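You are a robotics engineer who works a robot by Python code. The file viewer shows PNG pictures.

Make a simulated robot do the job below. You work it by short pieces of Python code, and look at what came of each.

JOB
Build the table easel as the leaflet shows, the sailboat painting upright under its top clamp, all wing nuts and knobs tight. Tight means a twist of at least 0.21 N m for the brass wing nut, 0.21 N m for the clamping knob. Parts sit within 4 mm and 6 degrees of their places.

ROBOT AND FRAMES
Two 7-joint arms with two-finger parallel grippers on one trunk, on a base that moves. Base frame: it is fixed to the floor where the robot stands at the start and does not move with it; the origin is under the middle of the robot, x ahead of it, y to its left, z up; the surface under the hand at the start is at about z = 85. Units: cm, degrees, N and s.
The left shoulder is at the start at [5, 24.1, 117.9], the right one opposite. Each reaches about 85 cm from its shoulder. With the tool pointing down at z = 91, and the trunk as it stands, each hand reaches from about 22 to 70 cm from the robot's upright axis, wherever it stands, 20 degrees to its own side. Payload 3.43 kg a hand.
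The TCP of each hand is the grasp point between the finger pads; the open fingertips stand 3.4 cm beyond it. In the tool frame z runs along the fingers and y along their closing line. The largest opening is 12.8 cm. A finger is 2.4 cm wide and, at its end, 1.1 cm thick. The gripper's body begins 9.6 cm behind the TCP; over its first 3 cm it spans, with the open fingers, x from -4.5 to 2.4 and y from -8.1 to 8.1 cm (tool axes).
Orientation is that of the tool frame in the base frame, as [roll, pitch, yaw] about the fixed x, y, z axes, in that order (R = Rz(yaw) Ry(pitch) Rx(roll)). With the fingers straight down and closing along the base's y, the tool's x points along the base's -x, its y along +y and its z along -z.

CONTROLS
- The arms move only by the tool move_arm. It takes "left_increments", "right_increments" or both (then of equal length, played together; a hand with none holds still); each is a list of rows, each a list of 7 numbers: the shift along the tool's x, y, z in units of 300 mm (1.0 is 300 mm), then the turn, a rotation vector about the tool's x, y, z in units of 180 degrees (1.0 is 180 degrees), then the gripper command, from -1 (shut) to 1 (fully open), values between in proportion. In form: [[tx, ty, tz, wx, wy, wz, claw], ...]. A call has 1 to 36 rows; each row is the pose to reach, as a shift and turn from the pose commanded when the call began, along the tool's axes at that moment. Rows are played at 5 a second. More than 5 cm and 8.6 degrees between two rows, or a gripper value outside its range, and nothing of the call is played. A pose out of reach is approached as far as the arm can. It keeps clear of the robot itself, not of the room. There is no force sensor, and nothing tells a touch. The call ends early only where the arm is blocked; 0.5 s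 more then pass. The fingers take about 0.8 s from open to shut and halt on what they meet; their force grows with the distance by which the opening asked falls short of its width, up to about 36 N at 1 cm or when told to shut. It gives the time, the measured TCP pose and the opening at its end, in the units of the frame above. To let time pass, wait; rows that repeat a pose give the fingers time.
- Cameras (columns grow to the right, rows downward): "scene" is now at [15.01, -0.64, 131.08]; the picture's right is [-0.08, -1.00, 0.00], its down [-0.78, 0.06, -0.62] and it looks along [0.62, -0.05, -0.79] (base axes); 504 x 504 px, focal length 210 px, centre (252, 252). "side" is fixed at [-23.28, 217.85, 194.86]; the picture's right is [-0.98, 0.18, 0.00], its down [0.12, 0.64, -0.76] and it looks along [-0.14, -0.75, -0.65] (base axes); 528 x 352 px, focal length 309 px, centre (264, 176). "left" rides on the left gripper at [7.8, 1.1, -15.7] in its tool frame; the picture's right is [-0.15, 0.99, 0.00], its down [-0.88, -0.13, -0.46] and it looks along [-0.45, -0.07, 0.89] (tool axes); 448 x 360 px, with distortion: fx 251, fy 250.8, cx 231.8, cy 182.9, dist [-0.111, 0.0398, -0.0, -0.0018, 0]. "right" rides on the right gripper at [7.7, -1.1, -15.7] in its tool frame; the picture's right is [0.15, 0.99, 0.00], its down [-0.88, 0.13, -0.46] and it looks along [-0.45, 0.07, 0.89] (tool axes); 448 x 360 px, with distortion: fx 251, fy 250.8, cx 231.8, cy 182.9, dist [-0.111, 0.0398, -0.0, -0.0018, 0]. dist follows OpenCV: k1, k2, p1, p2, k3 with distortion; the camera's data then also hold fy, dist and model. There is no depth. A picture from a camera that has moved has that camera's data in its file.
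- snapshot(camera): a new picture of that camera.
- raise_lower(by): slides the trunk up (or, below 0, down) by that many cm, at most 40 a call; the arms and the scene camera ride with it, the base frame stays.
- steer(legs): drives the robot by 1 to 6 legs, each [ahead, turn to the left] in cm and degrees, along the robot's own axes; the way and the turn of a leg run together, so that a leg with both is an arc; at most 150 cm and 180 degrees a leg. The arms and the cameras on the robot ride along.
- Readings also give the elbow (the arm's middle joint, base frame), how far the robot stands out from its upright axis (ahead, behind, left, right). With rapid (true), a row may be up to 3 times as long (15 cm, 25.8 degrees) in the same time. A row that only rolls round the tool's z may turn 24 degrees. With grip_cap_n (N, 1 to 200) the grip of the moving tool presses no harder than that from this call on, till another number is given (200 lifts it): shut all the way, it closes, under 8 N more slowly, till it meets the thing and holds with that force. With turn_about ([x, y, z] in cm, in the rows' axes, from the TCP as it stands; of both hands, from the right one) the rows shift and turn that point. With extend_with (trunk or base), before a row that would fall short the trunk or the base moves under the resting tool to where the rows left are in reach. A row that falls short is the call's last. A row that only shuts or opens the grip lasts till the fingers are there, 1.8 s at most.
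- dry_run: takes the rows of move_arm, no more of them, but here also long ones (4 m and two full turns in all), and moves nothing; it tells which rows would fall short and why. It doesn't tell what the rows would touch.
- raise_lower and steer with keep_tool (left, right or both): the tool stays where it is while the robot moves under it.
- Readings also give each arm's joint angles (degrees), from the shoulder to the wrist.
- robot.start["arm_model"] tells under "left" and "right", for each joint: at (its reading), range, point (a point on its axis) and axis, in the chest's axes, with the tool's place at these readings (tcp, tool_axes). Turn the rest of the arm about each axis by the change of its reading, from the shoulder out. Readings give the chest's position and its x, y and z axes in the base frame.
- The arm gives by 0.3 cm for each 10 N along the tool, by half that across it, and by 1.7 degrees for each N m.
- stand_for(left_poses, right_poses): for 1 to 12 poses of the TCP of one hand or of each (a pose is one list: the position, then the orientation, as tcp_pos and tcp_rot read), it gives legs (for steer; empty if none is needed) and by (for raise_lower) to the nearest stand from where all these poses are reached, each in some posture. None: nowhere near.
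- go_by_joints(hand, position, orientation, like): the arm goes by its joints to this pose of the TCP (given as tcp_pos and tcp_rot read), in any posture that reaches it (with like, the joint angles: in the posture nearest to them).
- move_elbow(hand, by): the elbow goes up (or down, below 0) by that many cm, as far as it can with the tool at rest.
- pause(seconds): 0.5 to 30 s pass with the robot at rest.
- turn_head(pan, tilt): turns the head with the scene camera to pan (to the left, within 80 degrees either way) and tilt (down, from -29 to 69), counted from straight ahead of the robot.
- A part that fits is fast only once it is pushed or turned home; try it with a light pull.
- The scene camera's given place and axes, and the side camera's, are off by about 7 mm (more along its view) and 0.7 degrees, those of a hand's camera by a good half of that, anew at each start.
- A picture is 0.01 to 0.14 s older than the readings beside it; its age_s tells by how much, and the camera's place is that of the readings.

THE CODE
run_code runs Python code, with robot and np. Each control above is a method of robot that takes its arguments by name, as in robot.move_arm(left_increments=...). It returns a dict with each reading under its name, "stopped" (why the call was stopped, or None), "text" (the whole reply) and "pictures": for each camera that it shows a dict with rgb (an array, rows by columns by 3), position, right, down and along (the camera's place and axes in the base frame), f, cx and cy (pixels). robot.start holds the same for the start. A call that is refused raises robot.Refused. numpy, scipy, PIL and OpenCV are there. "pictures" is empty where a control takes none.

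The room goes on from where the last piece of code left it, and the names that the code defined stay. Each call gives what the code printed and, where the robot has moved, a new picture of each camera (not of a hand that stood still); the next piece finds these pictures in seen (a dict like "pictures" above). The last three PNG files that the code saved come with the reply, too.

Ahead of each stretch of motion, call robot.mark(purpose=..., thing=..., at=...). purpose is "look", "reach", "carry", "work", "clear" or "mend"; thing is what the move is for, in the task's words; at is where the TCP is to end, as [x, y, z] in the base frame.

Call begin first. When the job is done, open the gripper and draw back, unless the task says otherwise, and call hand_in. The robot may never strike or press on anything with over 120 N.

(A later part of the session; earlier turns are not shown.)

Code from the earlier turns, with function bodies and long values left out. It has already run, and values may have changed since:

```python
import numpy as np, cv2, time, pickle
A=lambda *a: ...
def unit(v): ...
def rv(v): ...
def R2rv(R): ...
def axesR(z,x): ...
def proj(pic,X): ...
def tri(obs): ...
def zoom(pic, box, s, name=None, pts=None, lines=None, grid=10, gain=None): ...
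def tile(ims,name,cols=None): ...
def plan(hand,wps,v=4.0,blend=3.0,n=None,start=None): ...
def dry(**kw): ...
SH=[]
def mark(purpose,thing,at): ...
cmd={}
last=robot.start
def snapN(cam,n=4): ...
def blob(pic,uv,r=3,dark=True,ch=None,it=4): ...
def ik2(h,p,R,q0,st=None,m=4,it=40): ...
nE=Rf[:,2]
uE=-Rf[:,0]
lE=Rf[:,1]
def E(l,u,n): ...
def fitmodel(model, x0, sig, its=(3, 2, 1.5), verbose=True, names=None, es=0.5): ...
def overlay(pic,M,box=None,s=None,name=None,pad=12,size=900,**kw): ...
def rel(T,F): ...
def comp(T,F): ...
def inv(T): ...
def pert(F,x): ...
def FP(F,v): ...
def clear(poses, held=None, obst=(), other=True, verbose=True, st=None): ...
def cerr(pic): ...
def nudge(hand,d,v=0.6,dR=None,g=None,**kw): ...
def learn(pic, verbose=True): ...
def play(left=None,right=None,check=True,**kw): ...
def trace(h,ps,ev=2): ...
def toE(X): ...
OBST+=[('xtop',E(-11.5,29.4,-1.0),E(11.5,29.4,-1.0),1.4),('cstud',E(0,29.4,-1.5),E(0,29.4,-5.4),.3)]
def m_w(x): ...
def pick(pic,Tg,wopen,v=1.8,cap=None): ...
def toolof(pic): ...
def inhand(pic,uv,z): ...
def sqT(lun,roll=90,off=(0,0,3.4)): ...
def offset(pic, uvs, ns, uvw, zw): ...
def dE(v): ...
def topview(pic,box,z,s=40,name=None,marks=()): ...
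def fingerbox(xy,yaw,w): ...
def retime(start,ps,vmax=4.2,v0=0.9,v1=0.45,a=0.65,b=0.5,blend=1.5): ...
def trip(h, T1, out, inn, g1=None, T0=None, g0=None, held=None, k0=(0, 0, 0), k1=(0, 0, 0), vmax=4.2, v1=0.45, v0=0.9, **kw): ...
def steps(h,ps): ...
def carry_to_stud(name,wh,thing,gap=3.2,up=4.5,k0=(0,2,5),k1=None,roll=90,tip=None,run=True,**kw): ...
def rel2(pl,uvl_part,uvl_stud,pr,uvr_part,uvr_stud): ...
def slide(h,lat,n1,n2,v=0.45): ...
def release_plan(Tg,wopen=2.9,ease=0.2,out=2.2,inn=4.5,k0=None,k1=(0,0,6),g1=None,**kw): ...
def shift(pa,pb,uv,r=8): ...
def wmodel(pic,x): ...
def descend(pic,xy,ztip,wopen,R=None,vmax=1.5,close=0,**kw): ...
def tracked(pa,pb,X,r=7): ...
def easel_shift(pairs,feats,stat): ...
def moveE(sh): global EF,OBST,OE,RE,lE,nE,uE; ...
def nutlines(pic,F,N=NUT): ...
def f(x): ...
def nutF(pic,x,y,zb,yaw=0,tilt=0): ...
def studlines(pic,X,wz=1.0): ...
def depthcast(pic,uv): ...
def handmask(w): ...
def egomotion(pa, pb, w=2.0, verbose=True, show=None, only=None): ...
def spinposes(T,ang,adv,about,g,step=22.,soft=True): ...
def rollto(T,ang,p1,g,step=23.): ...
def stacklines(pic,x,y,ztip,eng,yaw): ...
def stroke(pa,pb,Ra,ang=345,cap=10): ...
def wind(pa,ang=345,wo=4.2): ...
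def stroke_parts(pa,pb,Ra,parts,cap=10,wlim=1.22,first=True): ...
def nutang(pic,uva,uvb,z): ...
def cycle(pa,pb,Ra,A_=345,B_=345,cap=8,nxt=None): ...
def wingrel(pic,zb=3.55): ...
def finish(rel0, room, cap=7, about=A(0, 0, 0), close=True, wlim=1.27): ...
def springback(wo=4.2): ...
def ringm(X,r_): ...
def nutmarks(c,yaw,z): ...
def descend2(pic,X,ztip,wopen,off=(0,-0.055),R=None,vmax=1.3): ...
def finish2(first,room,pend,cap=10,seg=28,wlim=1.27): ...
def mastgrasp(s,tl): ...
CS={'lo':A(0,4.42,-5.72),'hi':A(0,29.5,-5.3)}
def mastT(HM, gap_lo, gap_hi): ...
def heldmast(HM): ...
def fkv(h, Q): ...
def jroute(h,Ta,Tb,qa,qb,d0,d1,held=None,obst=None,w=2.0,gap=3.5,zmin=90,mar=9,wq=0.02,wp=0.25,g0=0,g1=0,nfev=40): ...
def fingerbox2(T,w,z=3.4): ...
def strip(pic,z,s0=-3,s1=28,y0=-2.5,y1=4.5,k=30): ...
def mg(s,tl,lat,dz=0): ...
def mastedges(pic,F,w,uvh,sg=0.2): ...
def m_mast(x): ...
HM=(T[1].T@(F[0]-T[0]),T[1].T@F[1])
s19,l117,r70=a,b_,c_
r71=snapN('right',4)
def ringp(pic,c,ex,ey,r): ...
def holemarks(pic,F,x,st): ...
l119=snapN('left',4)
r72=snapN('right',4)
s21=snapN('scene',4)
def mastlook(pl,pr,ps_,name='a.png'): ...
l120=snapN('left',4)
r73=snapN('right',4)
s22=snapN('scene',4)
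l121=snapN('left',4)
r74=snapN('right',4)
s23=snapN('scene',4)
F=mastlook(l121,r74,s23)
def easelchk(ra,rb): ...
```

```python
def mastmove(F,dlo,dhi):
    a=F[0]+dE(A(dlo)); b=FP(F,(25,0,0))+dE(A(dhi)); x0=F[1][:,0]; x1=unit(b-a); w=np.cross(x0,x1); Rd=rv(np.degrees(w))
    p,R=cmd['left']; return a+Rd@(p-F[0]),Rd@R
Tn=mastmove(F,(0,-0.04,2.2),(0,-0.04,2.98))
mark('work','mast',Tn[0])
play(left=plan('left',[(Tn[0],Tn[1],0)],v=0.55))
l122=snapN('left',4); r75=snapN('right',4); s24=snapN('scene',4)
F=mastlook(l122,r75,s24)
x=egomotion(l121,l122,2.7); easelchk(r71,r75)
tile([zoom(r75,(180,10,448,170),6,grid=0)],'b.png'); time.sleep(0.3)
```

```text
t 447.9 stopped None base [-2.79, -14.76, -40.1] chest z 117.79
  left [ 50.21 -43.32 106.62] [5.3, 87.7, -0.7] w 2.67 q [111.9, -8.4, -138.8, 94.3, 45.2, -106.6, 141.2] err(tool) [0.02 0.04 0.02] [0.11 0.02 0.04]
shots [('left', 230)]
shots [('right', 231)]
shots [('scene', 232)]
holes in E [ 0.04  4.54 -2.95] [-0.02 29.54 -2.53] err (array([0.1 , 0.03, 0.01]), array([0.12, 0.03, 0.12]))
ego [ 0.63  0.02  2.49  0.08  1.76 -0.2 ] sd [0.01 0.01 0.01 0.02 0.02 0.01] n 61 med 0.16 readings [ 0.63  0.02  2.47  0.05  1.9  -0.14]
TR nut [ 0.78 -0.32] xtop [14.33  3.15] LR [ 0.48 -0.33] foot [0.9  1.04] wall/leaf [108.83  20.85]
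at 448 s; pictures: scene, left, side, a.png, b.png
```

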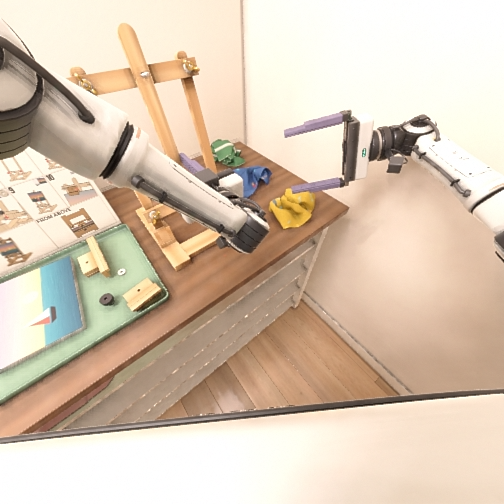

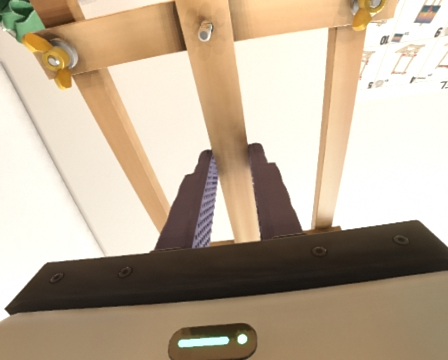

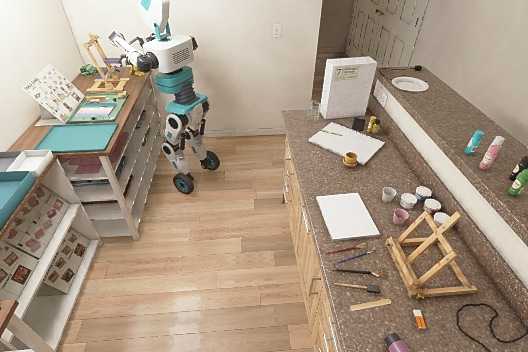

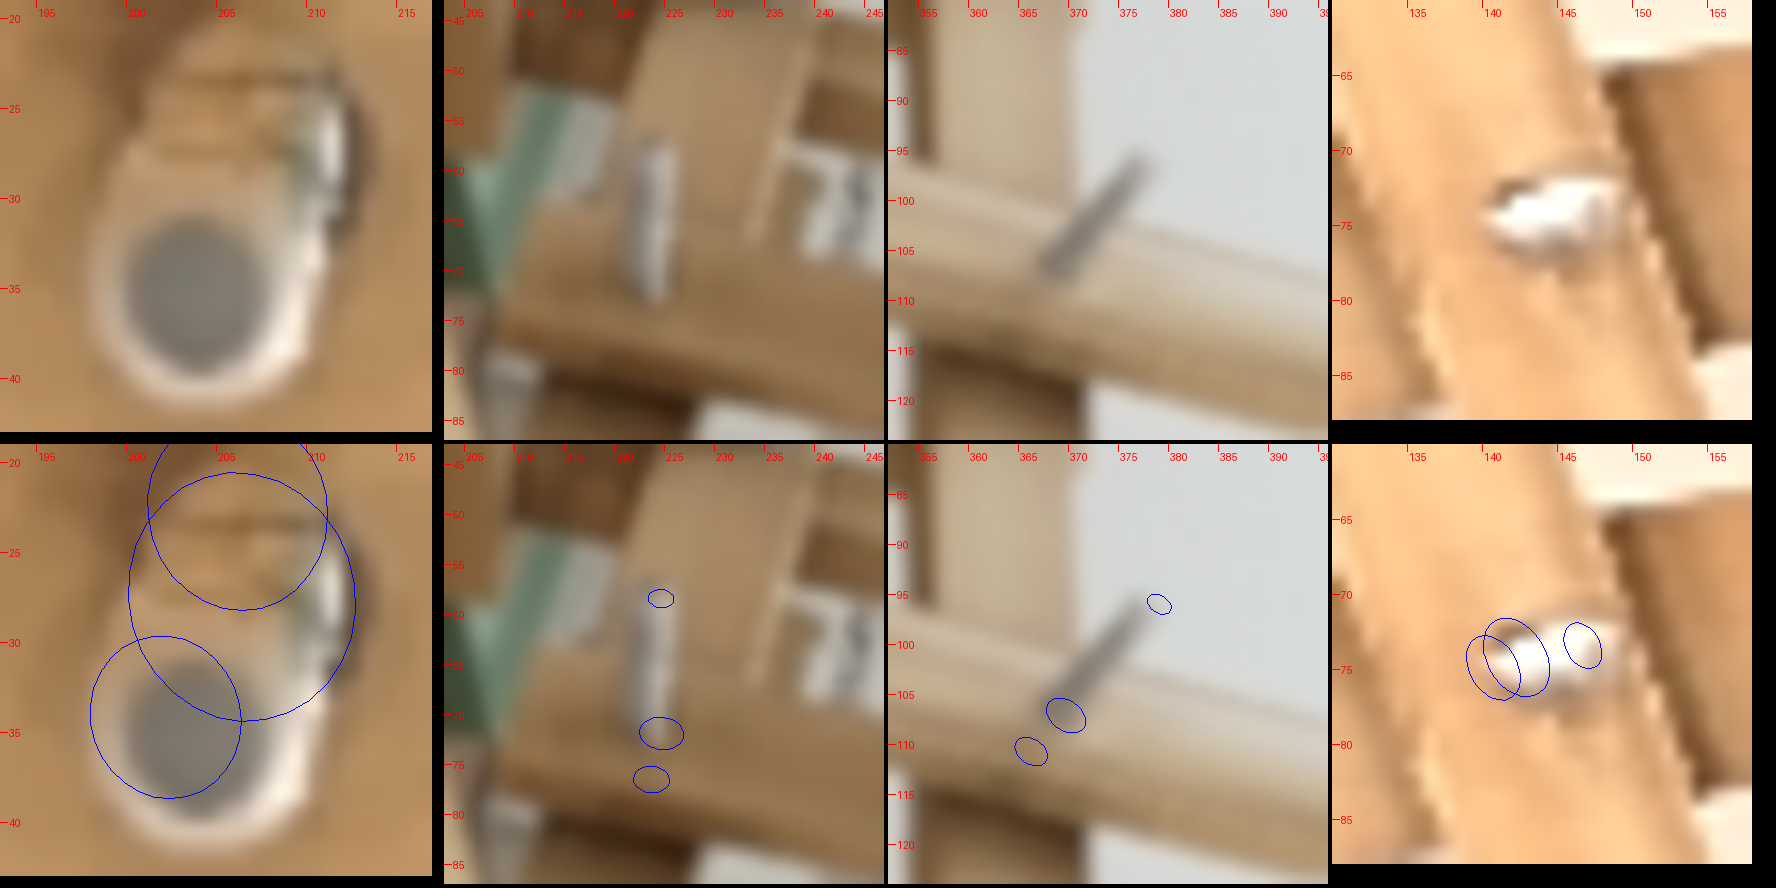

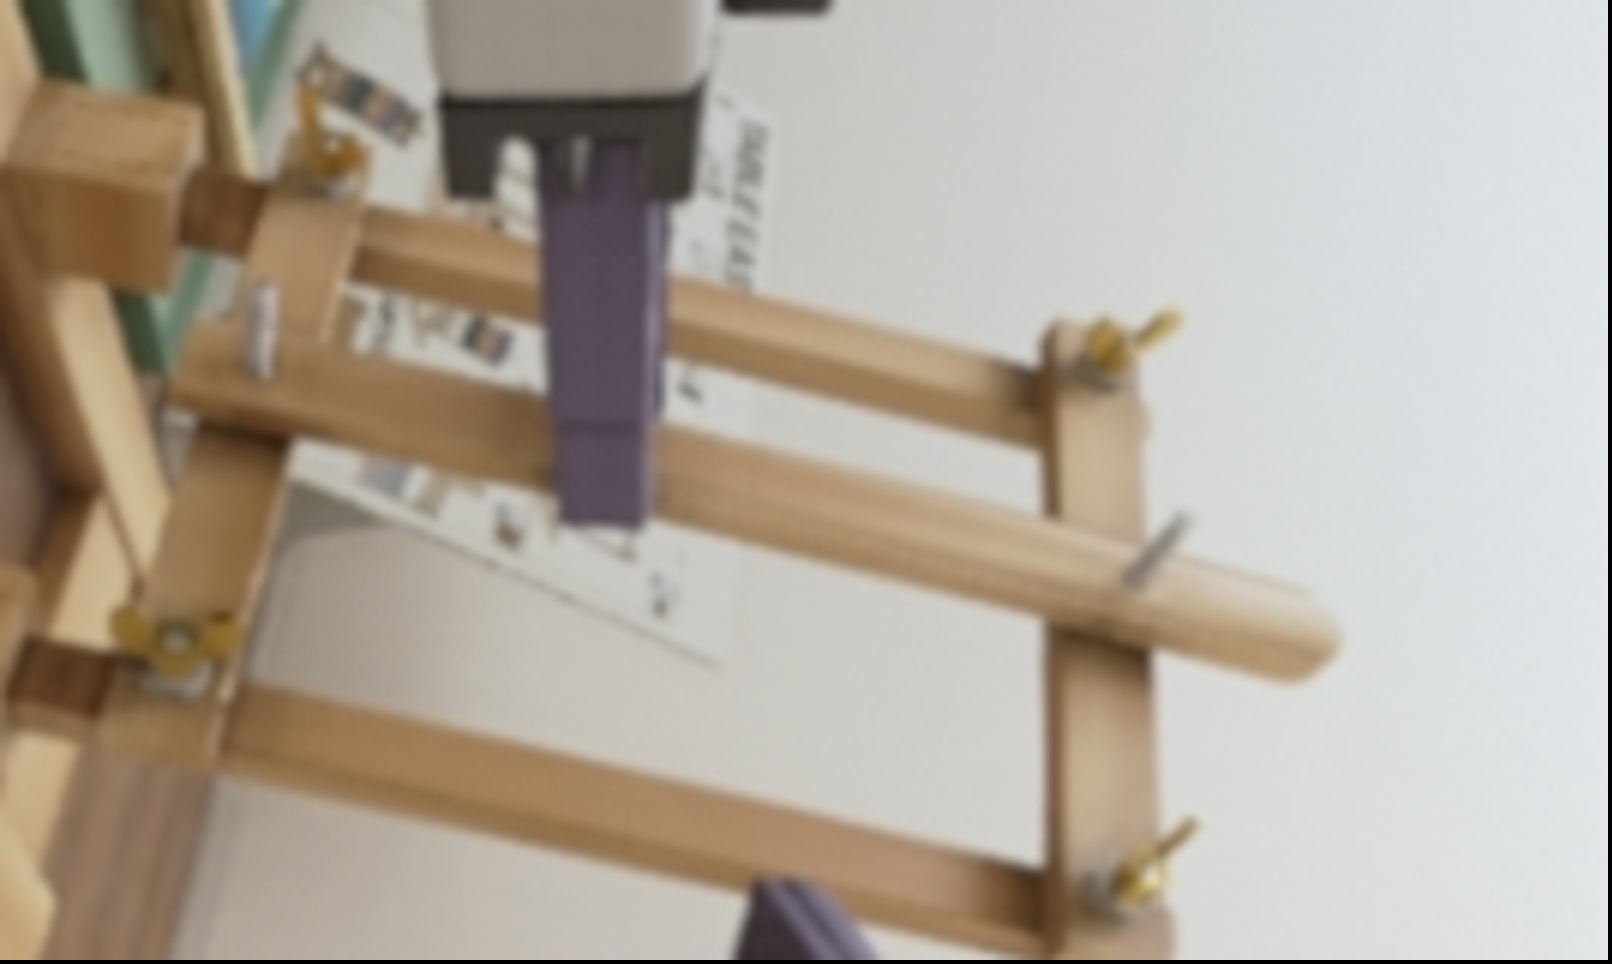

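```python
nudge('left',dE(A(0,-0.02,0.3)),v=0.2)
l123=snapN('left',4); r76=snapN('right',4)
x=egomotion(l122,l123,2.7); F=comp(toolof(l123),HM); print('holes in E',toE(F[0]),toE(FP(F,(25,0,0))),'err',cerr(l123))
print('TR',shift(r75,r76,(370,156),8),'LR',shift(r75,r76,(210,119),8),'mast lo',shift(r75,r76,(212,76),6),'mast top',shift(r75,r76,(398,116),7),'hole',shift(l122,l123,(228,100),12))
lh=A(60.9,-15.65,87.38); ch=A(43.76,-21.45,87.42)
vis=[]
for p_ in SH:
    if p_['cam'] in('left','right'):
        uv=proj(p_,lh); d=(lh-p_['position']); 
        if d@p_['along']>0 and 20<uv[0]<428 and 15<uv[1]<230 and np.linalg.norm(d)<42 and d@p_['along']/np.linalg.norm(d)>0.6: vis.append((p_['id'],p_['cam'],uv.round(0),round(np.linalg.norm(d)),unit(d).round(2)))
for v in vis: print(v)
```

```text
t 448.9 stopped None base [-2.8, -14.76, -40.1] chest z 117.79
  left [ 50.33 -43.43 106.32] [6.7, 87.7, 0.7] w 2.67 q [111.6, -8.3, -139.0, 93.9, 44.9, -106.3, 141.0] err(tool) [ 0.23 -0.05 -0.14] [0.11 0.03 0.1 ]
shots [('left', 233)]
shots [('right', 234)]
ego [ 0.13 -0.04  0.25 -0.06  0.02  0.09] sd [0.   0.01 0.01 0.01 0.01 0.01] n 76 med 0.10 readings [ 0.24  0.01  0.15 -0.01  0.06  0.02]
holes in E [ 0.05  4.34 -2.75] [-0.02 29.34 -2.31] err (array([-0.03,  0.05, -0.15]), array([0.11, 0.1 , 0.14]))
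TR [-0.56  0.32] LR [-0.29  0.17] mast lo [0.16 0.77] mast top [-2.32  1.19] hole [0.44 3.95]
(44, 'left', array([388.,  22.]), 36, array([ 0.69,  0.41, -0.6 ]))
(46, 'left', array([391.,  33.]), 35, array([ 0.71,  0.42, -0.57]))
(47, 'left', array([396.,  62.]), 34, array([ 0.76,  0.43, -0.49]))
(48, 'left', array([368.,  48.]), 40, array([ 0.75,  0.32, -0.58]))
(81, 'left', array([204.,  40.]), 23, array([-0.09,  0.09, -0.99]))
(83, 'left', array([190.,  22.]), 18, array([-0.11,  0.15, -0.98]))
(94, 'left', array([193.,  95.]), 18, array([-0.18, -0.09, -0.98]))
(102, 'left', array([344.,  52.]), 22, array([ 0.07,  0.37, -0.93]))
(104, 'left', array([363.,  50.]), 19, array([ 0.08,  0.42, -0.9 ]))
(134, 'left', array([405., 136.]), 22, array([ 0.61, -0.12, -0.79]))
(146, 'left', array([411.,  92.]), 34, array([ 0.86,  0.47, -0.18]))
(148, 'left', array([413.,  90.]), 34, array([ 0.86,  0.48, -0.19]))
(149, 'left', array([407., 136.]), 35, array([ 0.83,  0.52, -0.19]))
(151, 'left', array([414.,  89.]), 34, array([ 0.86,  0.48, -0.19]))
(152, 'left', array([415.,  92.]), 34, array([ 0.85,  0.49, -0.18]))
(153, 'left', array([415., 128.]), 35, array([ 0.83,  0.52, -0.21]))
(154, 'left', array([414., 127.]), 35, array([ 0.82,  0.52, -0.23]))
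at 449 s; pictures: scene, side
```

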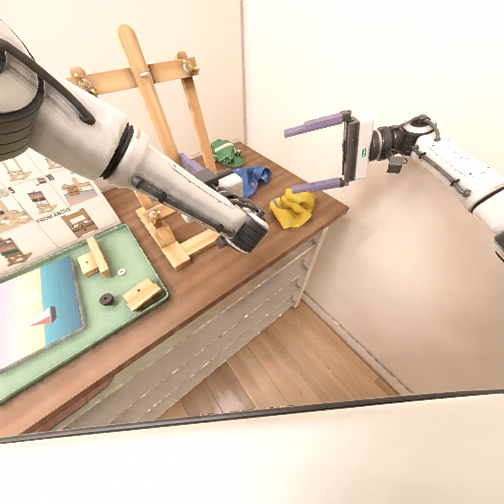

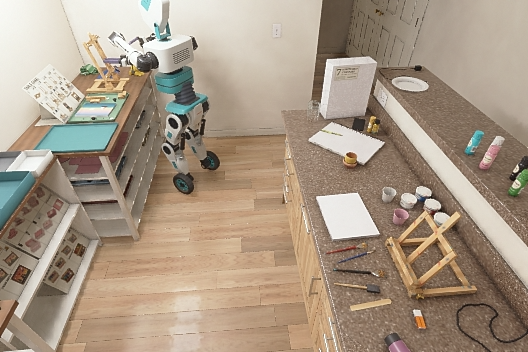

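```python
ims=[]
for i in (81,83,94,102,104,134):
    p_=SH[i]; c=proj(p_,lh+A(0,-2,0)); r=100
    box=(max(0,c[0]-r),max(0,c[1]-r),min(448,max(0,c[0]-r)+2*r),min(360,max(0,c[1]-r)+2*r))
    ims.append(zoom(p_,box,3,grid=20))
tile(ims,'a.png',3); time.sleep(0.3)
ims=[]
for p_ in (SH[47],SH[154],s19):
    c=proj(p_,lh+A(0,-2,0)); r=45
    ims.append(zoom(p_,(c[0]-r,c[1]-r,min(c[0]+r,p_['rgb'].shape[1]),c[1]+r),6,grid=10))
tile(ims,'b.png',3); time.sleep(0.3)
```

```text
at 449 s; pictures: a.png, b.png
```

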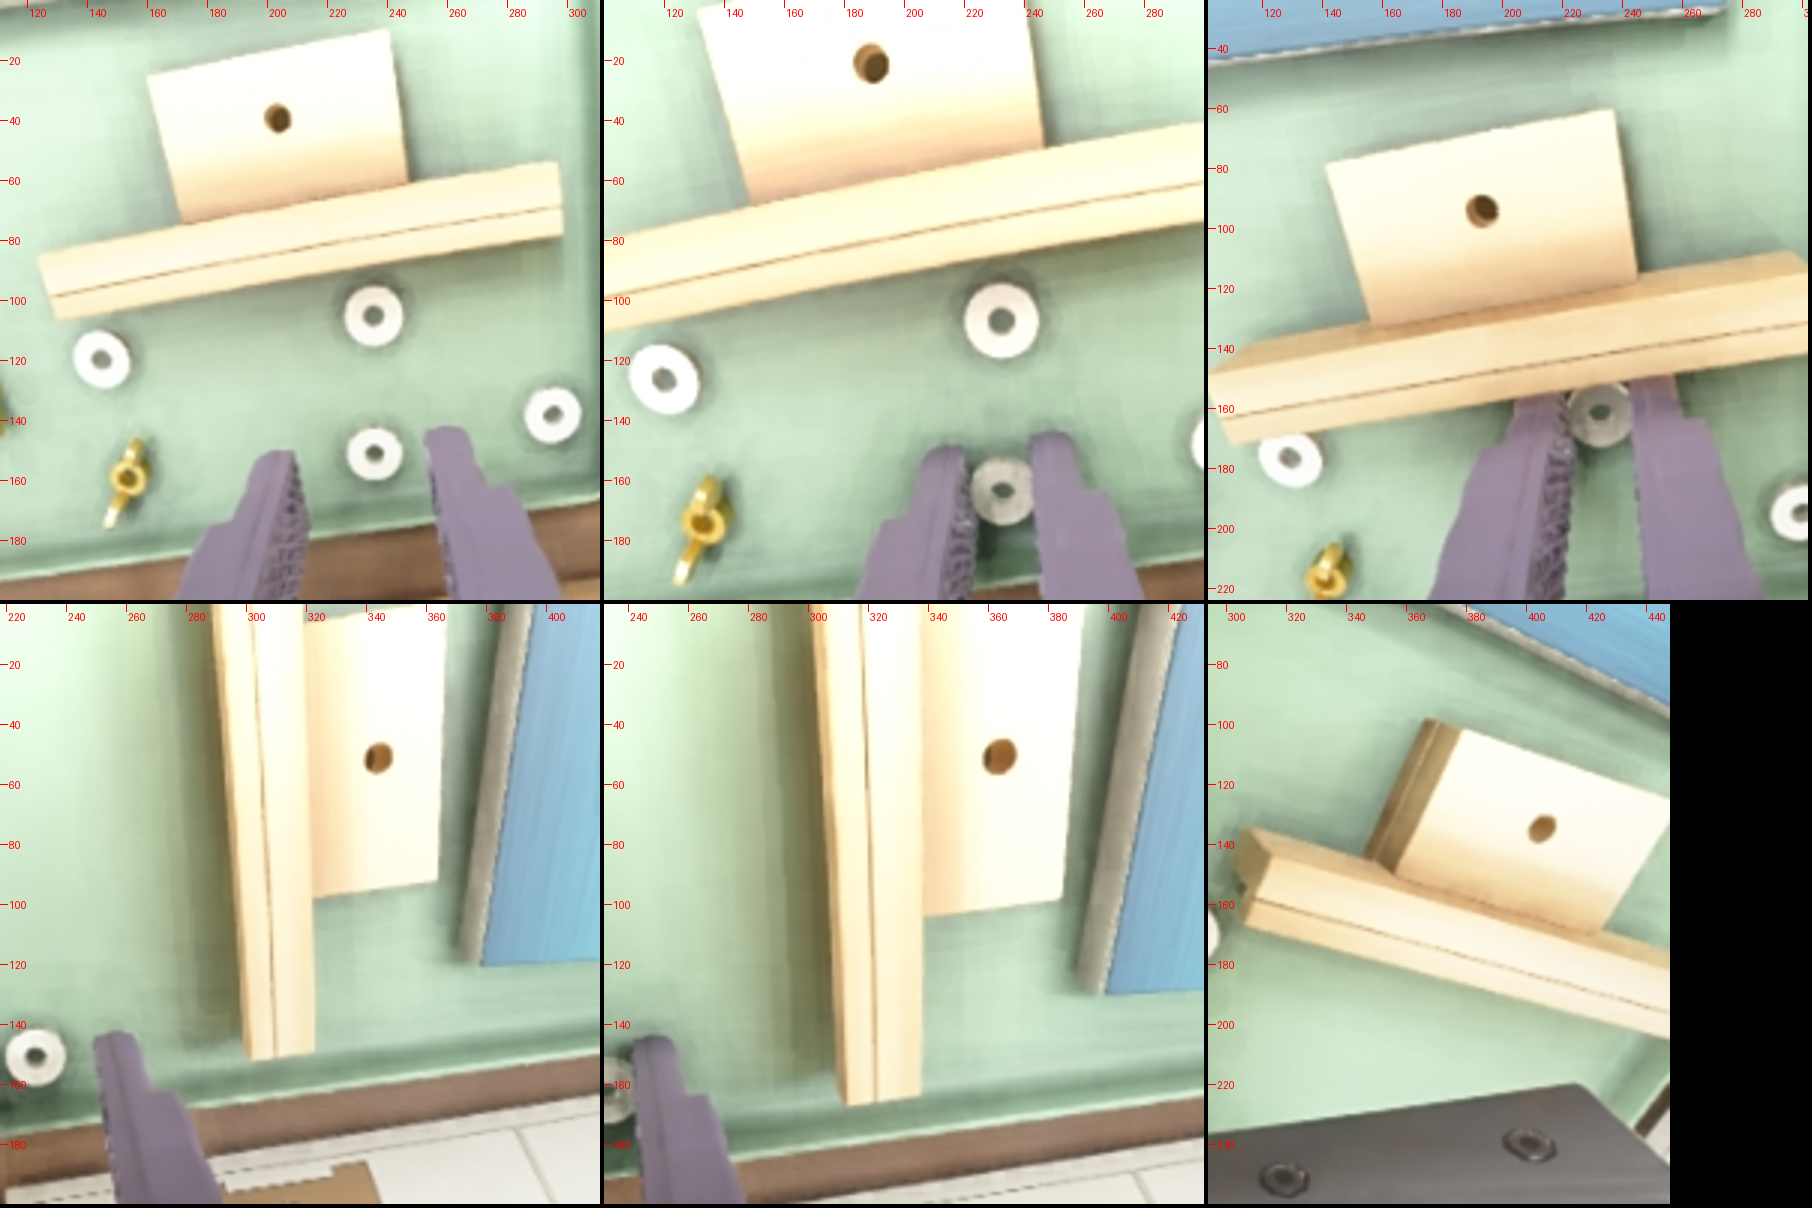

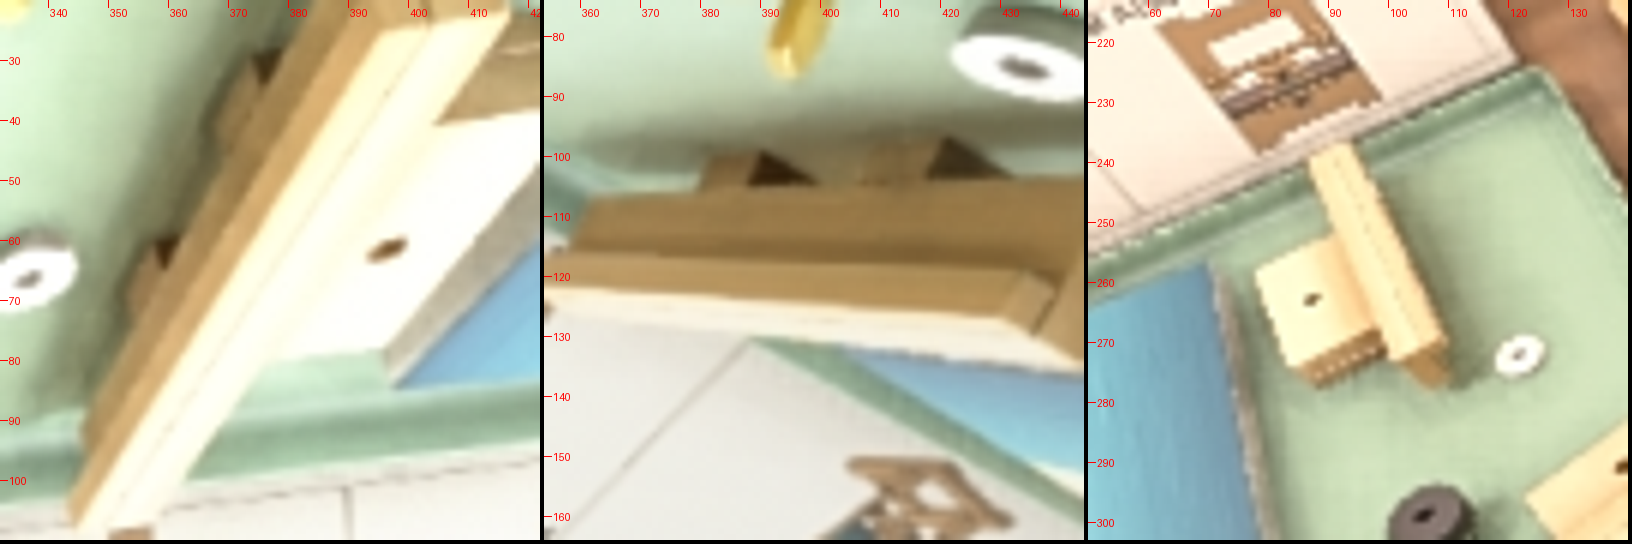

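```python
O_={'H':[(81,(203.6,39.6)),(83,(189.5,21.3)),(94,(193.2,94.4)),(102,(344.0,51.2)),(104,(363.6,50.6)),(134,(401.6,134.8)),(47,(396.3,61.7))],
'B1':[(81,(160.0,24.8)),(94,(141.0,78.8)),(134,(375.3,101.3))],'B2':[(81,(240.2,9.7)),(94,(237.3,60.3)),(102,(363.5,92.0)),(104,(384.7,97.7))],
'S1a':[(81,(123.0,85.0)),(134,(311.5,144.0))],'S1b':[(81,(129.8,107.0)),(134,(303.0,166.5)),(94,(108.5,171.5))],
'S2a':[(81,(296.3,53.5)),(102,(322.5,149.0)),(104,(337.5,163.3))],'S2b':[(81,(298.6,77.5)),(102,(301.5,151.7)),(104,(313.3,166.8))]}
LP={}
for k,o in O_.items():
    r=tri([(SH[i],uv) for i,uv in o]); LP[k]=r[0]; print(k,r)
yl=np.degrees(np.arctan2(*(LP['S2b']-LP['S1b'])[1::-1])); print('yaw',yl)
RL=rv([0,0,yl])
for k in LP: print(k,RL.T@(LP[k]-LP['H']))
```

```text
H (array([ 60.87, -15.62,  87.27]), [0.1, 0.4, 0.4, 0.1, 1.5, 2.5, 0.8])
B1 (array([ 57.78, -13.68,  87.05]), [1.0, 0.1, 1.1])
B2 (array([ 64.26, -14.31,  87.3 ]), [0.5, 0.6, 0.4, 0.5])
S1a (array([ 53.55, -17.21,  88.51]), [1.0, 1.2])
S1b (array([ 53.41, -18.96,  88.55]), [0.2, 0.7, 0.5])
S2a (array([ 67.65, -18.48,  88.71]), [0.8, 0.9, 0.6])
S2b (array([ 67.47, -20.22,  88.77]), [0.1, 0.7, 0.7])
yaw -5.125187644827177
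H [0. 0. 0.]
B1 [-3.25  1.65 -0.22]
B2 [3.26 1.61 0.02]
S1a [-7.15 -2.24  1.24]
S1b [-7.13 -3.99  1.27]
S2a [ 7.01 -2.24  1.44]
S2b [ 6.99 -3.99  1.5 ]
at 449 s; pictures: none, as the robot has not moved
```

```python
def ledgeF(x): return A(x[0],x[1],x[2]),rv([0,0,x[3]])
# ledge frame: x along the shelf, y towards the block's free edge (down on the easel), z out of the face
LD=dict(hw=3.25,b=1.62,s0=2.24,s1=4.0,sz=1.4,sl=7.07)
def ledge_edges(pic,F,D=LD,parts='bs'):
    P=lambda *v: FP(F,v); M=[]; hw,b,s0,s1,sz,sl=[D[k] for k in('hw','b','s0','s1','sz','sl')]
    if 'b' in parts: M+=[('e',pic,P(-hw,b,0),P(hw,b,0)),('e',pic,P(-hw,b,0),P(-hw,-1.2,0),dict(n=6)),('e',pic,P(hw,b,0),P(hw,-1.2,0),dict(n=6))]
    if 's' in parts: M+=[('e',pic,P(-sl,-s1,sz),P(sl,-s1,sz)),('e',pic,P(-sl,-s0,sz),P(-sl,-s1,sz),dict(n=4)),('e',pic,P(sl,-s0,sz),P(sl,-s1,sz),dict(n=4)),('e',pic,P(-sl,-s0,sz),P(-hw-1,-s0,sz),dict(n=6)),('e',pic,P(sl,-s0,sz),P(hw+1,-s0,sz),dict(n=6))]
    return M
def m_led(x):
    F=ledgeF(x); D=dict(zip(('hw','b','s0','s1','sz','sl'),x[4:])); M=[]
    for i,uv in O_['H'][:5]: M.append(('p',SH[i],F[0],uv,0.4))
    M+=ledge_edges(SH[81],F,D); M+=ledge_edges(SH[94],F,D,'b')+ledge_edges(SH[94],F,D,'s')[:1]
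    for i in (102,104): M+=[ledge_edges(SH[i],F,D)[k] for k in (0,2,5,7)]
    return M
xl=fitmodel(m_led,[60.87,-15.62,87.3,-5.2,3.25,1.62,2.24,4.0,1.4,7.07],[.3,.3,.3,2,.2,.2,.2,.2,.3,.2],names='x y z yaw hw b s0 s1 sz sl'.split())
LD.update(dict(zip(('hw','b','s0','s1','sz','sl'),xl[4:]))); FL=ledgeF(xl)
def blockgrasp(F,tl,dy=0.3,dz=1.15,side=1):
    # fingers on the block's two sides; the camera on the side +y*side of the part's frame
    R=axesR(-F[1][:,2],side*F[1][:,1])@rv([0,tl,0]); tip=FP(F,(0,dy,-dz)); return tip-3.4*R[:,2]+0.055*R[:,1],R
Tg=blockgrasp(FL,15); HL=rel(Tg,FL); print(Tg[0],Tg[1][:,2],'HL',HL[0],'view angle',np.degrees(np.arccos(-unit(HL[0]-A(7.8,1.1,-15.7))@HL[1][:,2])))
def studF(st,gap,up=-1): 
    z=-nE; y=up*uE; return E(*CS[st])-gap*nE,np.column_stack([np.cross(y,z),y,z])
Tp=comp(studF('lo',3.0),inv(HL))
q=A(last['left_joint angles'])
for T in (Tg,Tp,comp(studF('lo',-2),inv(HL))): print(T[0],ik2('left',T[0],T[1],q,m=8,it=150))
print(SH[81]['read']['left_joint angles'])
```

```text
fit x=60.90(0.01) y=-15.61(0.01) z=87.31(0.02) yaw=-5.33(0.07) hw=3.23(0.01) b=1.62(0.02) s0=2.20(0.02) s1=4.00(0.02) sz=1.40(0.04) sl=7.04(0.02)
  res 81p:0.4,-0.3 83p:0.8,-0.1 94p:0.1,0.2 102p:0.4,0.5 104p:-0.3,-0.8 81e:-0.2 81e:-0.3 81e:-0.2 81e:-0.2 81e:-0.2 81e:-0.6 81e:-0.1 81e:-0.1 94e:0.1 94e:0.5 94e:0.2 94e:0.1 102e:-0.3 102e:-0.3 102e:-0.1 102e:0.4 104e:0.3 104e:0.7 104e:0.3 104e:-0.3
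[ 60.9  -16.2   89.45] [ 0.02  0.26 -0.97] HL [ 0.01 -0.05  2.21] view angle 9.154178400609107
[ 60.9  -16.2   89.45] (array([ 112.26,   41.42, -138.93,   78.88,  107.47,  -75.05,  -28.74]), 0.01, array([ 46.73,   1.05, 125.53]))
[ 43.38 -42.62  99.24] (array([ 109.27,   -2.62, -123.44,   99.99,   59.15,  -98.84,  137.76]), 0.0, array([ 37.34, -20.56, 126.95]))
[ 48.25 -43.13  98.2 ] (array([ 108.64,    0.49, -127.62,   95.7 ,   55.94,  -92.16,  134.34]), 0.0, array([ 38.67, -19.36, 126.55]))
[98.4, 44.9, -105.4, 73.7, 98.5, -83.0, -28.5]
at 449 s; pictures: none, as the robot has not moved
```

```python
MAST=[('mast',E(0,3.5,-2.3),E(0,34.5,-1.8),1.45)]
Th=(Tg[0]+A(0,-0.3,4.2),Tg[1]); p,R=cmd['left']; Trel=(p-0.1*nE,R)
ps=trip('left',Th,-2.5*nE,(0,0,0),g1=8.3,T0=Trel,g0=4.4,k0=-3*nE+3*lE,k1=(0,0,5),obst=OBST+MAST,v1=0.8,q6max=108)
print(len(ps),steps('left',ps)); w=clear({'left':ps},None,OBST+MAST); trace('left',ps,2); print(dry(left=ps))
```

```text
route cost 5.2 [-8. -2.  4. -3.  1.  3.  4.  2. -0.  1.  1. -0.]
22 (np.float64(2.800035483580616), np.float64(7.582649151603767))
rows 22 ik {'left': 0.02} closest [((0.7, 0), ('left', 'finger', 'mast')), ((3.4, 11), ('left', 'finger', 'nutLL')), ((3.7, 8), ('left', 'finger', 'uprL')), ((4.4, 12), ('left', 'finger', 'xlow')), ((4.7, 11), ('left', 'finger', 'stud')), ((4.7, 19), ('left', 'wrist', 'xtop'))]
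   left q end [ 120.   39. -145.   79.  114.  -76.  -31.] min [ 112.  -10. -145.   79.   46. -110.  -31.] max [ 147.   46. -133.  133.  114.  -54.  142.]
   0 [ 50. -43. 107.] 0.01 [ 112.   -9. -138.   95.   46. -108.  141.] [ 35. -22. 128.]
   2 [ 47. -42. 107.] 0.0 [ 115.   -8. -135.  103.   48. -110.  142.] [ 35. -22. 130.]
   4 [ 46. -38. 107.] 0.01 [ 123.    2. -133.  119.   48. -101.  136.] [ 37. -17. 134.]
   6 [ 47. -35. 107.] 0.01 [ 131.   13. -134.  129.   48.  -88.  123.] [ 39. -10. 137.]
   8 [ 48. -32. 106.] 0.02 [ 138.   26. -137.  133.   52.  -72.  105.] [ 40.  -3. 138.]
   10 [ 49. -29. 105.] 0.0 [ 145.   35. -143.  131.   64.  -58.   79.] [ 40.   3. 138.]
   12 [ 51. -26. 104.] 0.02 [ 146.   43. -145.  124.   82.  -55.   47.] [ 41.   7. 136.]
   14 [ 54. -23. 102.] 0.01 [ 143.   46. -145.  114.   97.  -60.   18.] [ 42.   8. 135.]
   16 [ 57. -20. 100.] 0.01 [ 137.   45. -145.  101.  108.  -67.   -5.] [ 43.   6. 133.]
   18 [ 60. -18.  97.] 0.01 [ 127.   41. -145.   86.  113.  -75.  -25.] [ 45.   3. 131.]
   20 [ 61. -17.  94.] 0.0 [ 121.   39. -145.   80.  114.  -77.  -31.] [ 46.   1. 129.]
   21 [ 61. -16.  94.] 0.01 [ 120.   39. -145.   79.  114.  -76.  -31.] [ 46.   1. 129.]
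every row is in reach
at 449 s; pictures: scene, side
```

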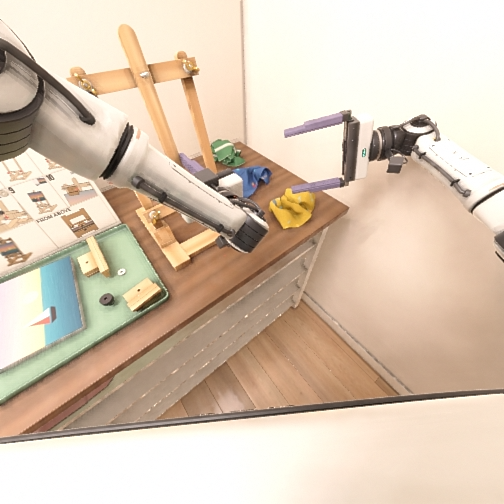

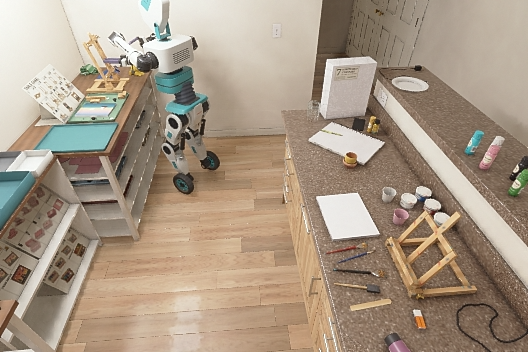

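```python
mark('clear','mast',Trel[0]-2.5*nE)
play(left=[(Trel[0],Trel[1],4.4)],check=False,show=False)
mark('reach','ledge',Th[0]); play(left=ps)
l124=snapN('left',4); r77=snapN('right',4); s25=snapN('scene',4); learn(l124)
print('mast top',shift(r76,r77,(398,116),7),'TR',shift(r76,r77,(370,156),8))
M=ledge_edges(l124,FL)+[('p',l124,FL[0],(0,0))]
im=overlay(l124,M,box=(100,20,380,240),s=5)
tile([im],'a.png'); time.sleep(0.3)
```

```text
t 455.1 stopped None base [-2.79, -14.76, -40.1] chest z 117.77
  left [ 60.94 -16.59  93.62] [179.9, -14.9, 84.8] w 8.28 q [109.6, 46.4, -124.3, 79.4, 100.3, -86.7, -27.7] err(tool) [-0.09  0.04  0.  ] [-0.07 -0.1  -0.13]
shots [('left', 235)]
shots [('right', 236)]
shots [('scene', 237)]
learn [ 0.02 -0.    0.01 -0.02 -0.01 -0.  ] err now [ 0.08 -0.08  0.1 ] [ 0.   -0.09 -0.07]
mast top [ 0.01 -0.75] TR [ 0.3  -0.21]
at 455 s; pictures: scene, left, side, a.png
```

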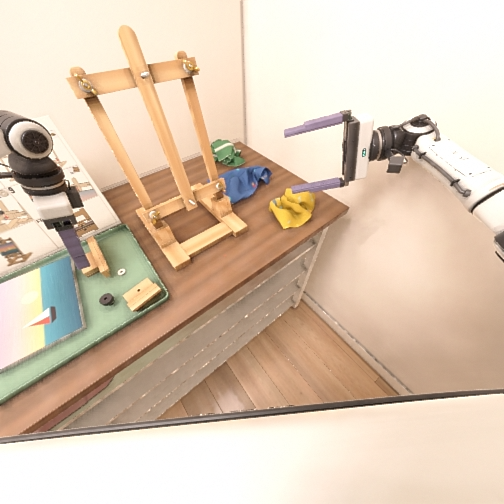

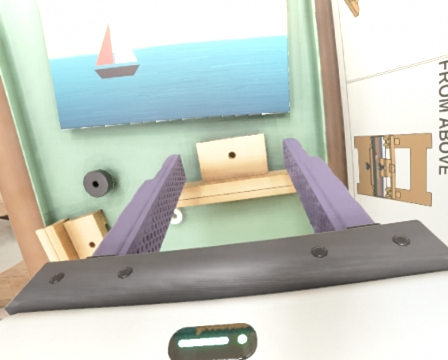

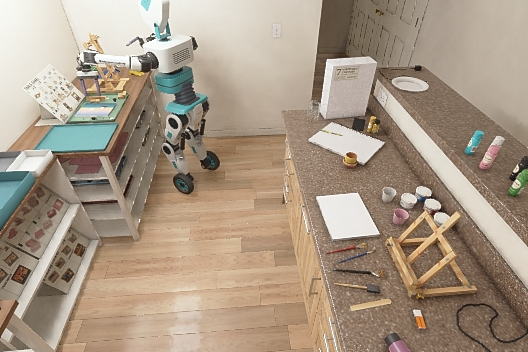

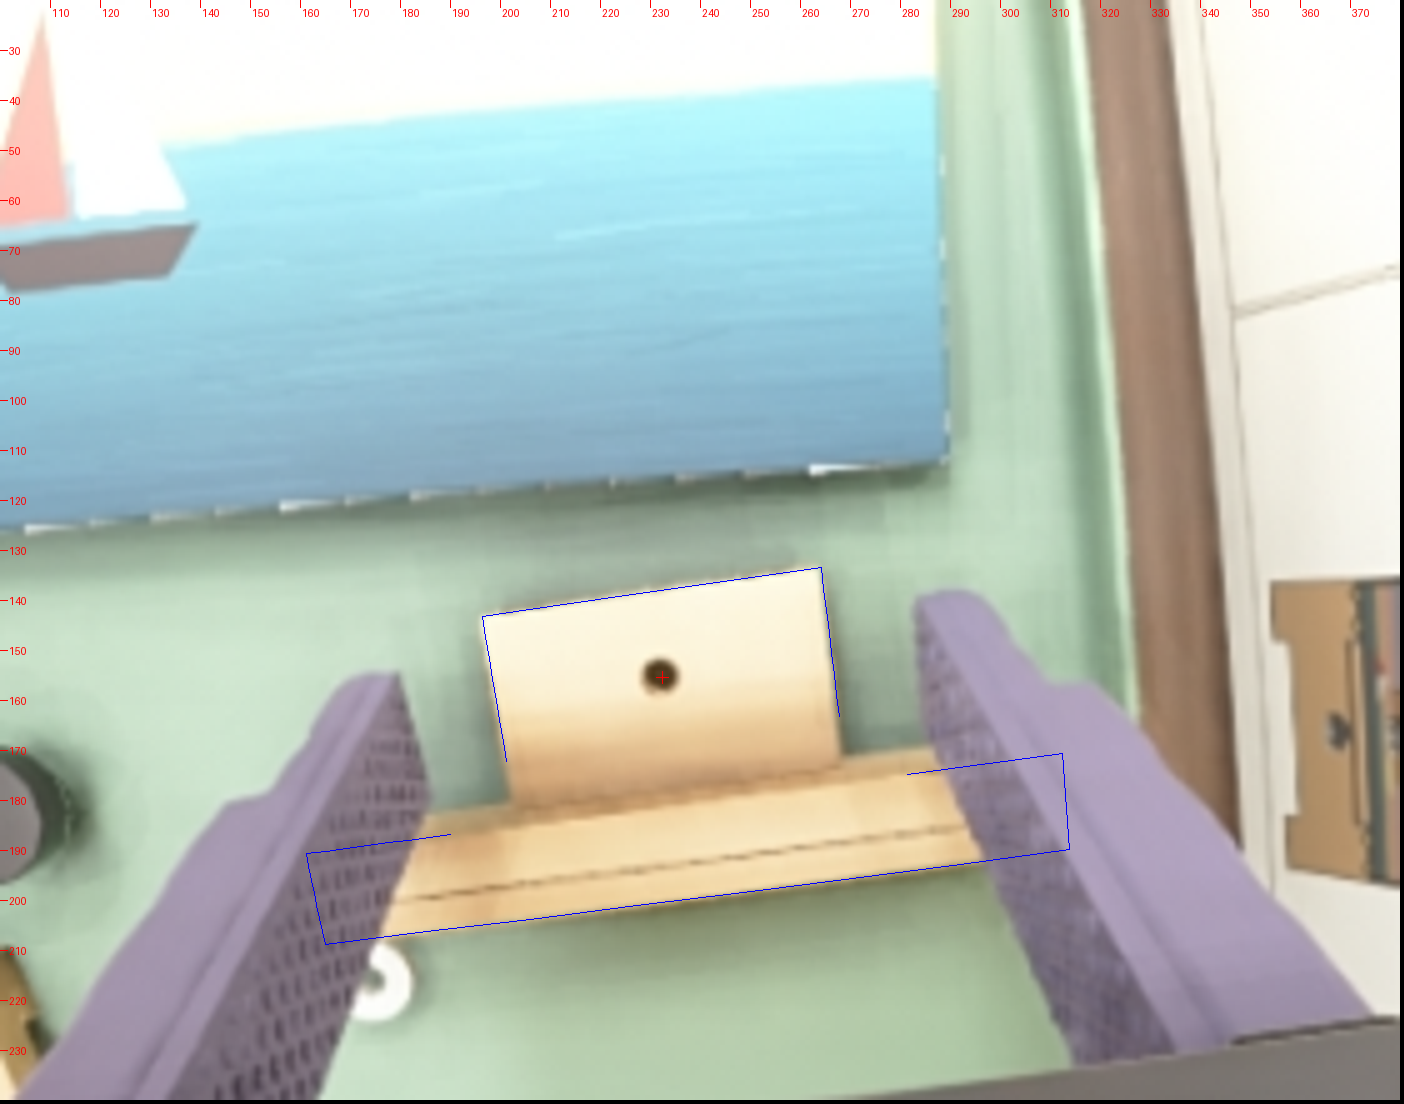

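```python
e=cerr(l124)[0]; Tg2=(Tg[0]-A(e[0],e[1],0)*0.6,Tg[1])
ps=retime((*cmd['left'],8.3),[(Tg2[0]+A(0,-0.05,1.5),Tg2[1],8.1),(Tg2[0],Tg2[1],7.9)],vmax=1.5,blend=0.6)
mark('reach','ledge',Tg2[0]); play(left=ps+[(Tg2[0],Tg2[1],0)],grip_cap_n=200)
l125=snapN('left',4)
def m_lh(x,pic=None,uvh=None):
    F=comp(toolof(pic),pert(HL,x)); M=[('p',pic,F[0],uvh,0.2)]
    P=lambda *v: FP(F,v)
    return M+[('e',pic,P(-2.7,LD['b'],0),P(2.7,LD['b'],0)),('e',pic,P(-2.9,-LD['s1'],LD['sz']),P(2.9,-LD['s1'],LD['sz']))]
uvh=blob(l125,proj(l125,comp(toolof(l125),HL)[0]),6); print(uvh)
im=overlay(l125,m_lh(np.zeros(6),l125,uvh),box=(130,110,330,240),s=7); tile([im],'a.png'); time.sleep(0.3)
```

```text
t 457.4 stopped None base [-2.79, -14.76, -40.1] chest z 117.77
  left [ 60.76 -16.25  89.46] [180.0, -14.9, 84.8] w 6.32 q [104.7, 46.3, -124.4, 79.0, 98.2, -82.5, -26.8] err(tool) [-0.11 -0.09 -0.04] [ 0.03 -0.1  -0.13]
shots [('left', 238)]
[232.69 163.02]
at 457 s; pictures: scene, left, side, a.png
```

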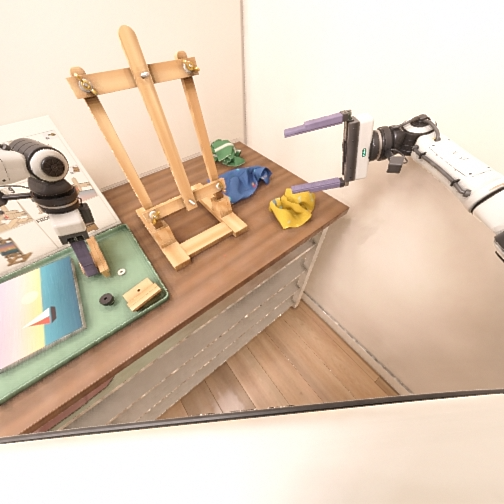

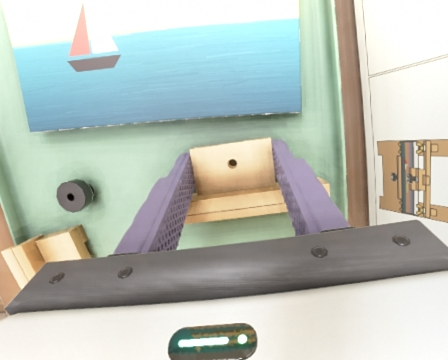

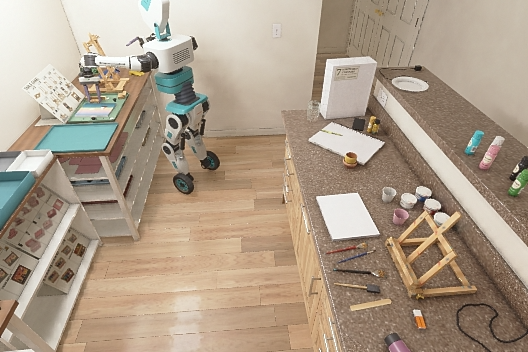

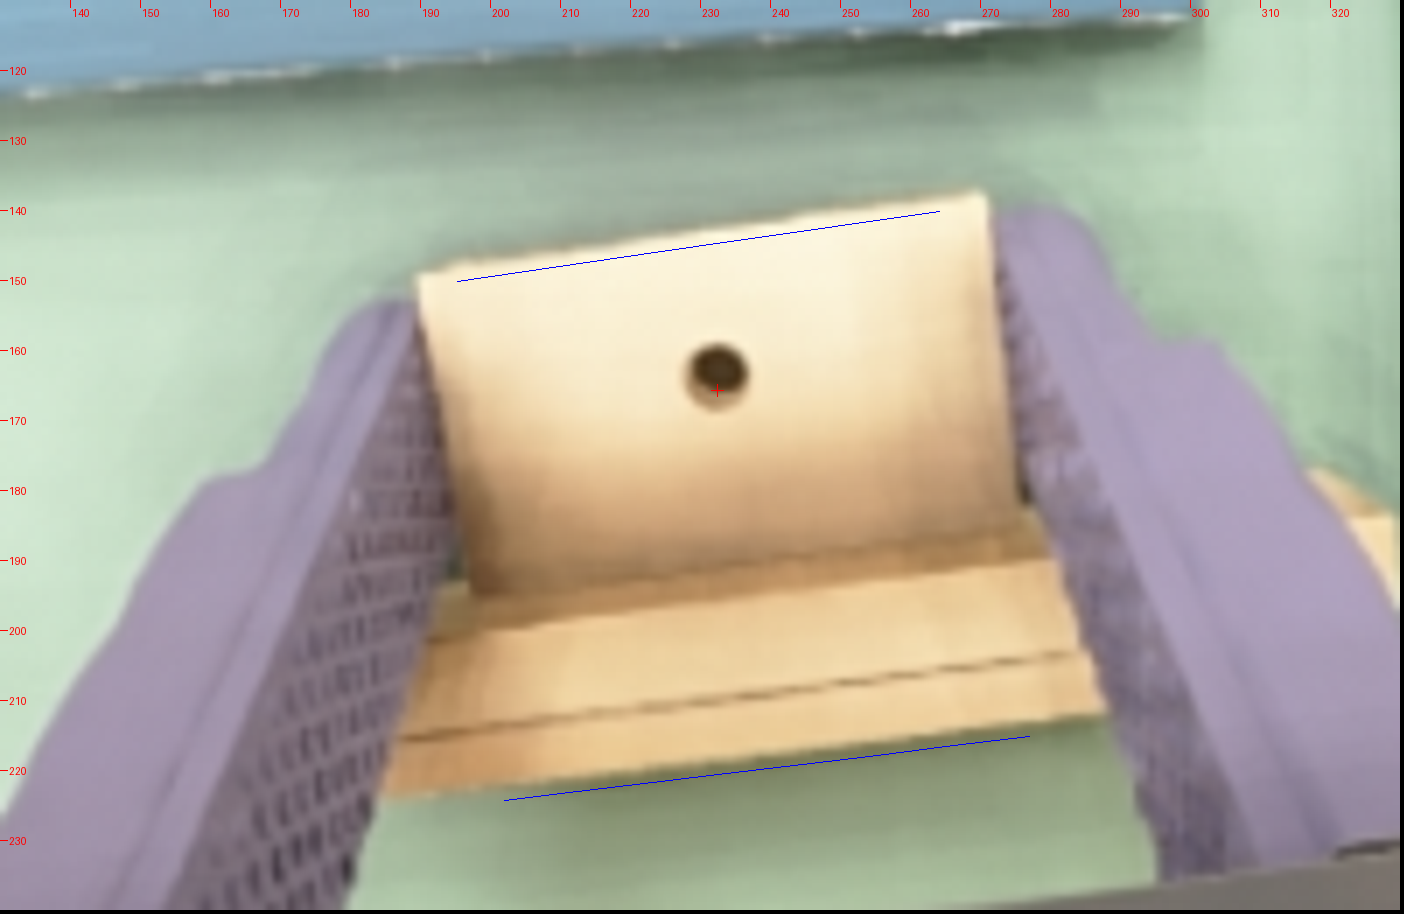

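```python
xh=fitmodel(lambda x:m_lh(x,l125,(232.4,163.9)),np.zeros(6),[.2,.2,.08,.3,.3,.5],names='x y z rx ry rz'.split())
HL=pert(HL,xh); print(HL[0],R2rv(HL[1]))
CS['lo']=A(0.08,4.47,-5.72); CS['hi']=A(0.0,29.47,-5.3)
def heldledge(H): return [(FP(H,(-6.5,-3.1,0.2)),FP(H,(6.5,-3.1,0.2)),1.6),(FP(H,(-2.3,0.3,-0.9)),FP(H,(2.3,0.3,-0.9)),1.6)]
T1=comp(studF('lo',3.6),inv(HL))
ps=trip('left',T1,(0,0,4),(0,0,0),held=heldledge(HL),k0=(-1,2,4),k1=-4*nE+2*lE+1*uE,obst=OBST+MAST,vmax=3.8,v1=0.8,q6max=105)
print(len(ps),steps('left',ps)); w=clear({'left':ps},{'left':heldledge(HL)},OBST+MAST); trace('left',ps,3); print(dry(left=ps))
```

```text
fit x=0.01(0.02) y=0.14(0.01) z=-0.09(0.05) rx=0.00(0.30) ry=-0.01(0.30) rz=-0.01(0.28)
  res 238p:-0.0,-0.0 238e:-0.0 238e:0.1
[ 0.12 -0.05  2.34] [119.26 119.29  15.68]
route cost 1.9 [-3.  2.  2. -5.  3.  2.  0. -0.  0.  0.  0. -0.]
21 (np.float64(2.9725942522393773), np.float64(6.906102266141907))
rows 21 ik {'left': 0.02} closest [((0.3, 0), ('left', 'held', 'table')), ((0.8, 20), ('left', 'held', 'cstud')), ((1.5, 0), ('left', 'finger', 'table')), ((2.2, 20), ('left', 'finger', 'cstud')), ((3.1, 20), ('left', 'held', 'mast')), ((3.4, 14), ('left', 'held', 'nutLL'))]
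   left q end [ 106.   -1. -119.  101.   56. -104.  136.] min [ 106.   -1. -124.   79.   56. -104.  -27.] max [ 123.   57. -116.  131.   99.  -78.  136.]
   0 [ 61. -16.  90.] 0.01 [ 106.   47. -124.   79.   98.  -84.  -27.] [ 47.   3. 123.]
   3 [ 58. -16.  96.] 0.0 [ 115.   52. -123.   91.   98.  -87.  -17.] [ 46.   7. 125.]
   6 [ 53. -20.  99.] 0.0 [ 121.   57. -121.  111.   92.  -81.   15.] [ 45.   9. 126.]
   9 [ 48. -24. 100.] 0.01 [ 123.   53. -120.  125.   80.  -78.   51.] [ 45.   8. 128.]
   12 [ 45. -29. 101.] 0.01 [ 120.   38. -118.  131.   68.  -83.   89.] [ 45.   0. 130.]
   15 [ 42. -34. 101.] 0.0 [ 115.   19. -116.  125.   61.  -95.  119.] [ 43. -10. 130.]
   18 [ 42. -41. 100.] 0.0 [ 108.    2. -118.  107.   58. -104.  135.] [ 39. -19. 126.]
   20 [ 43. -42. 100.] 0.02 [ 106.   -1. -119.  101.   56. -104.  136.] [ 38. -20. 125.]
every row is in reach
at 457 s; pictures: scene, side
```

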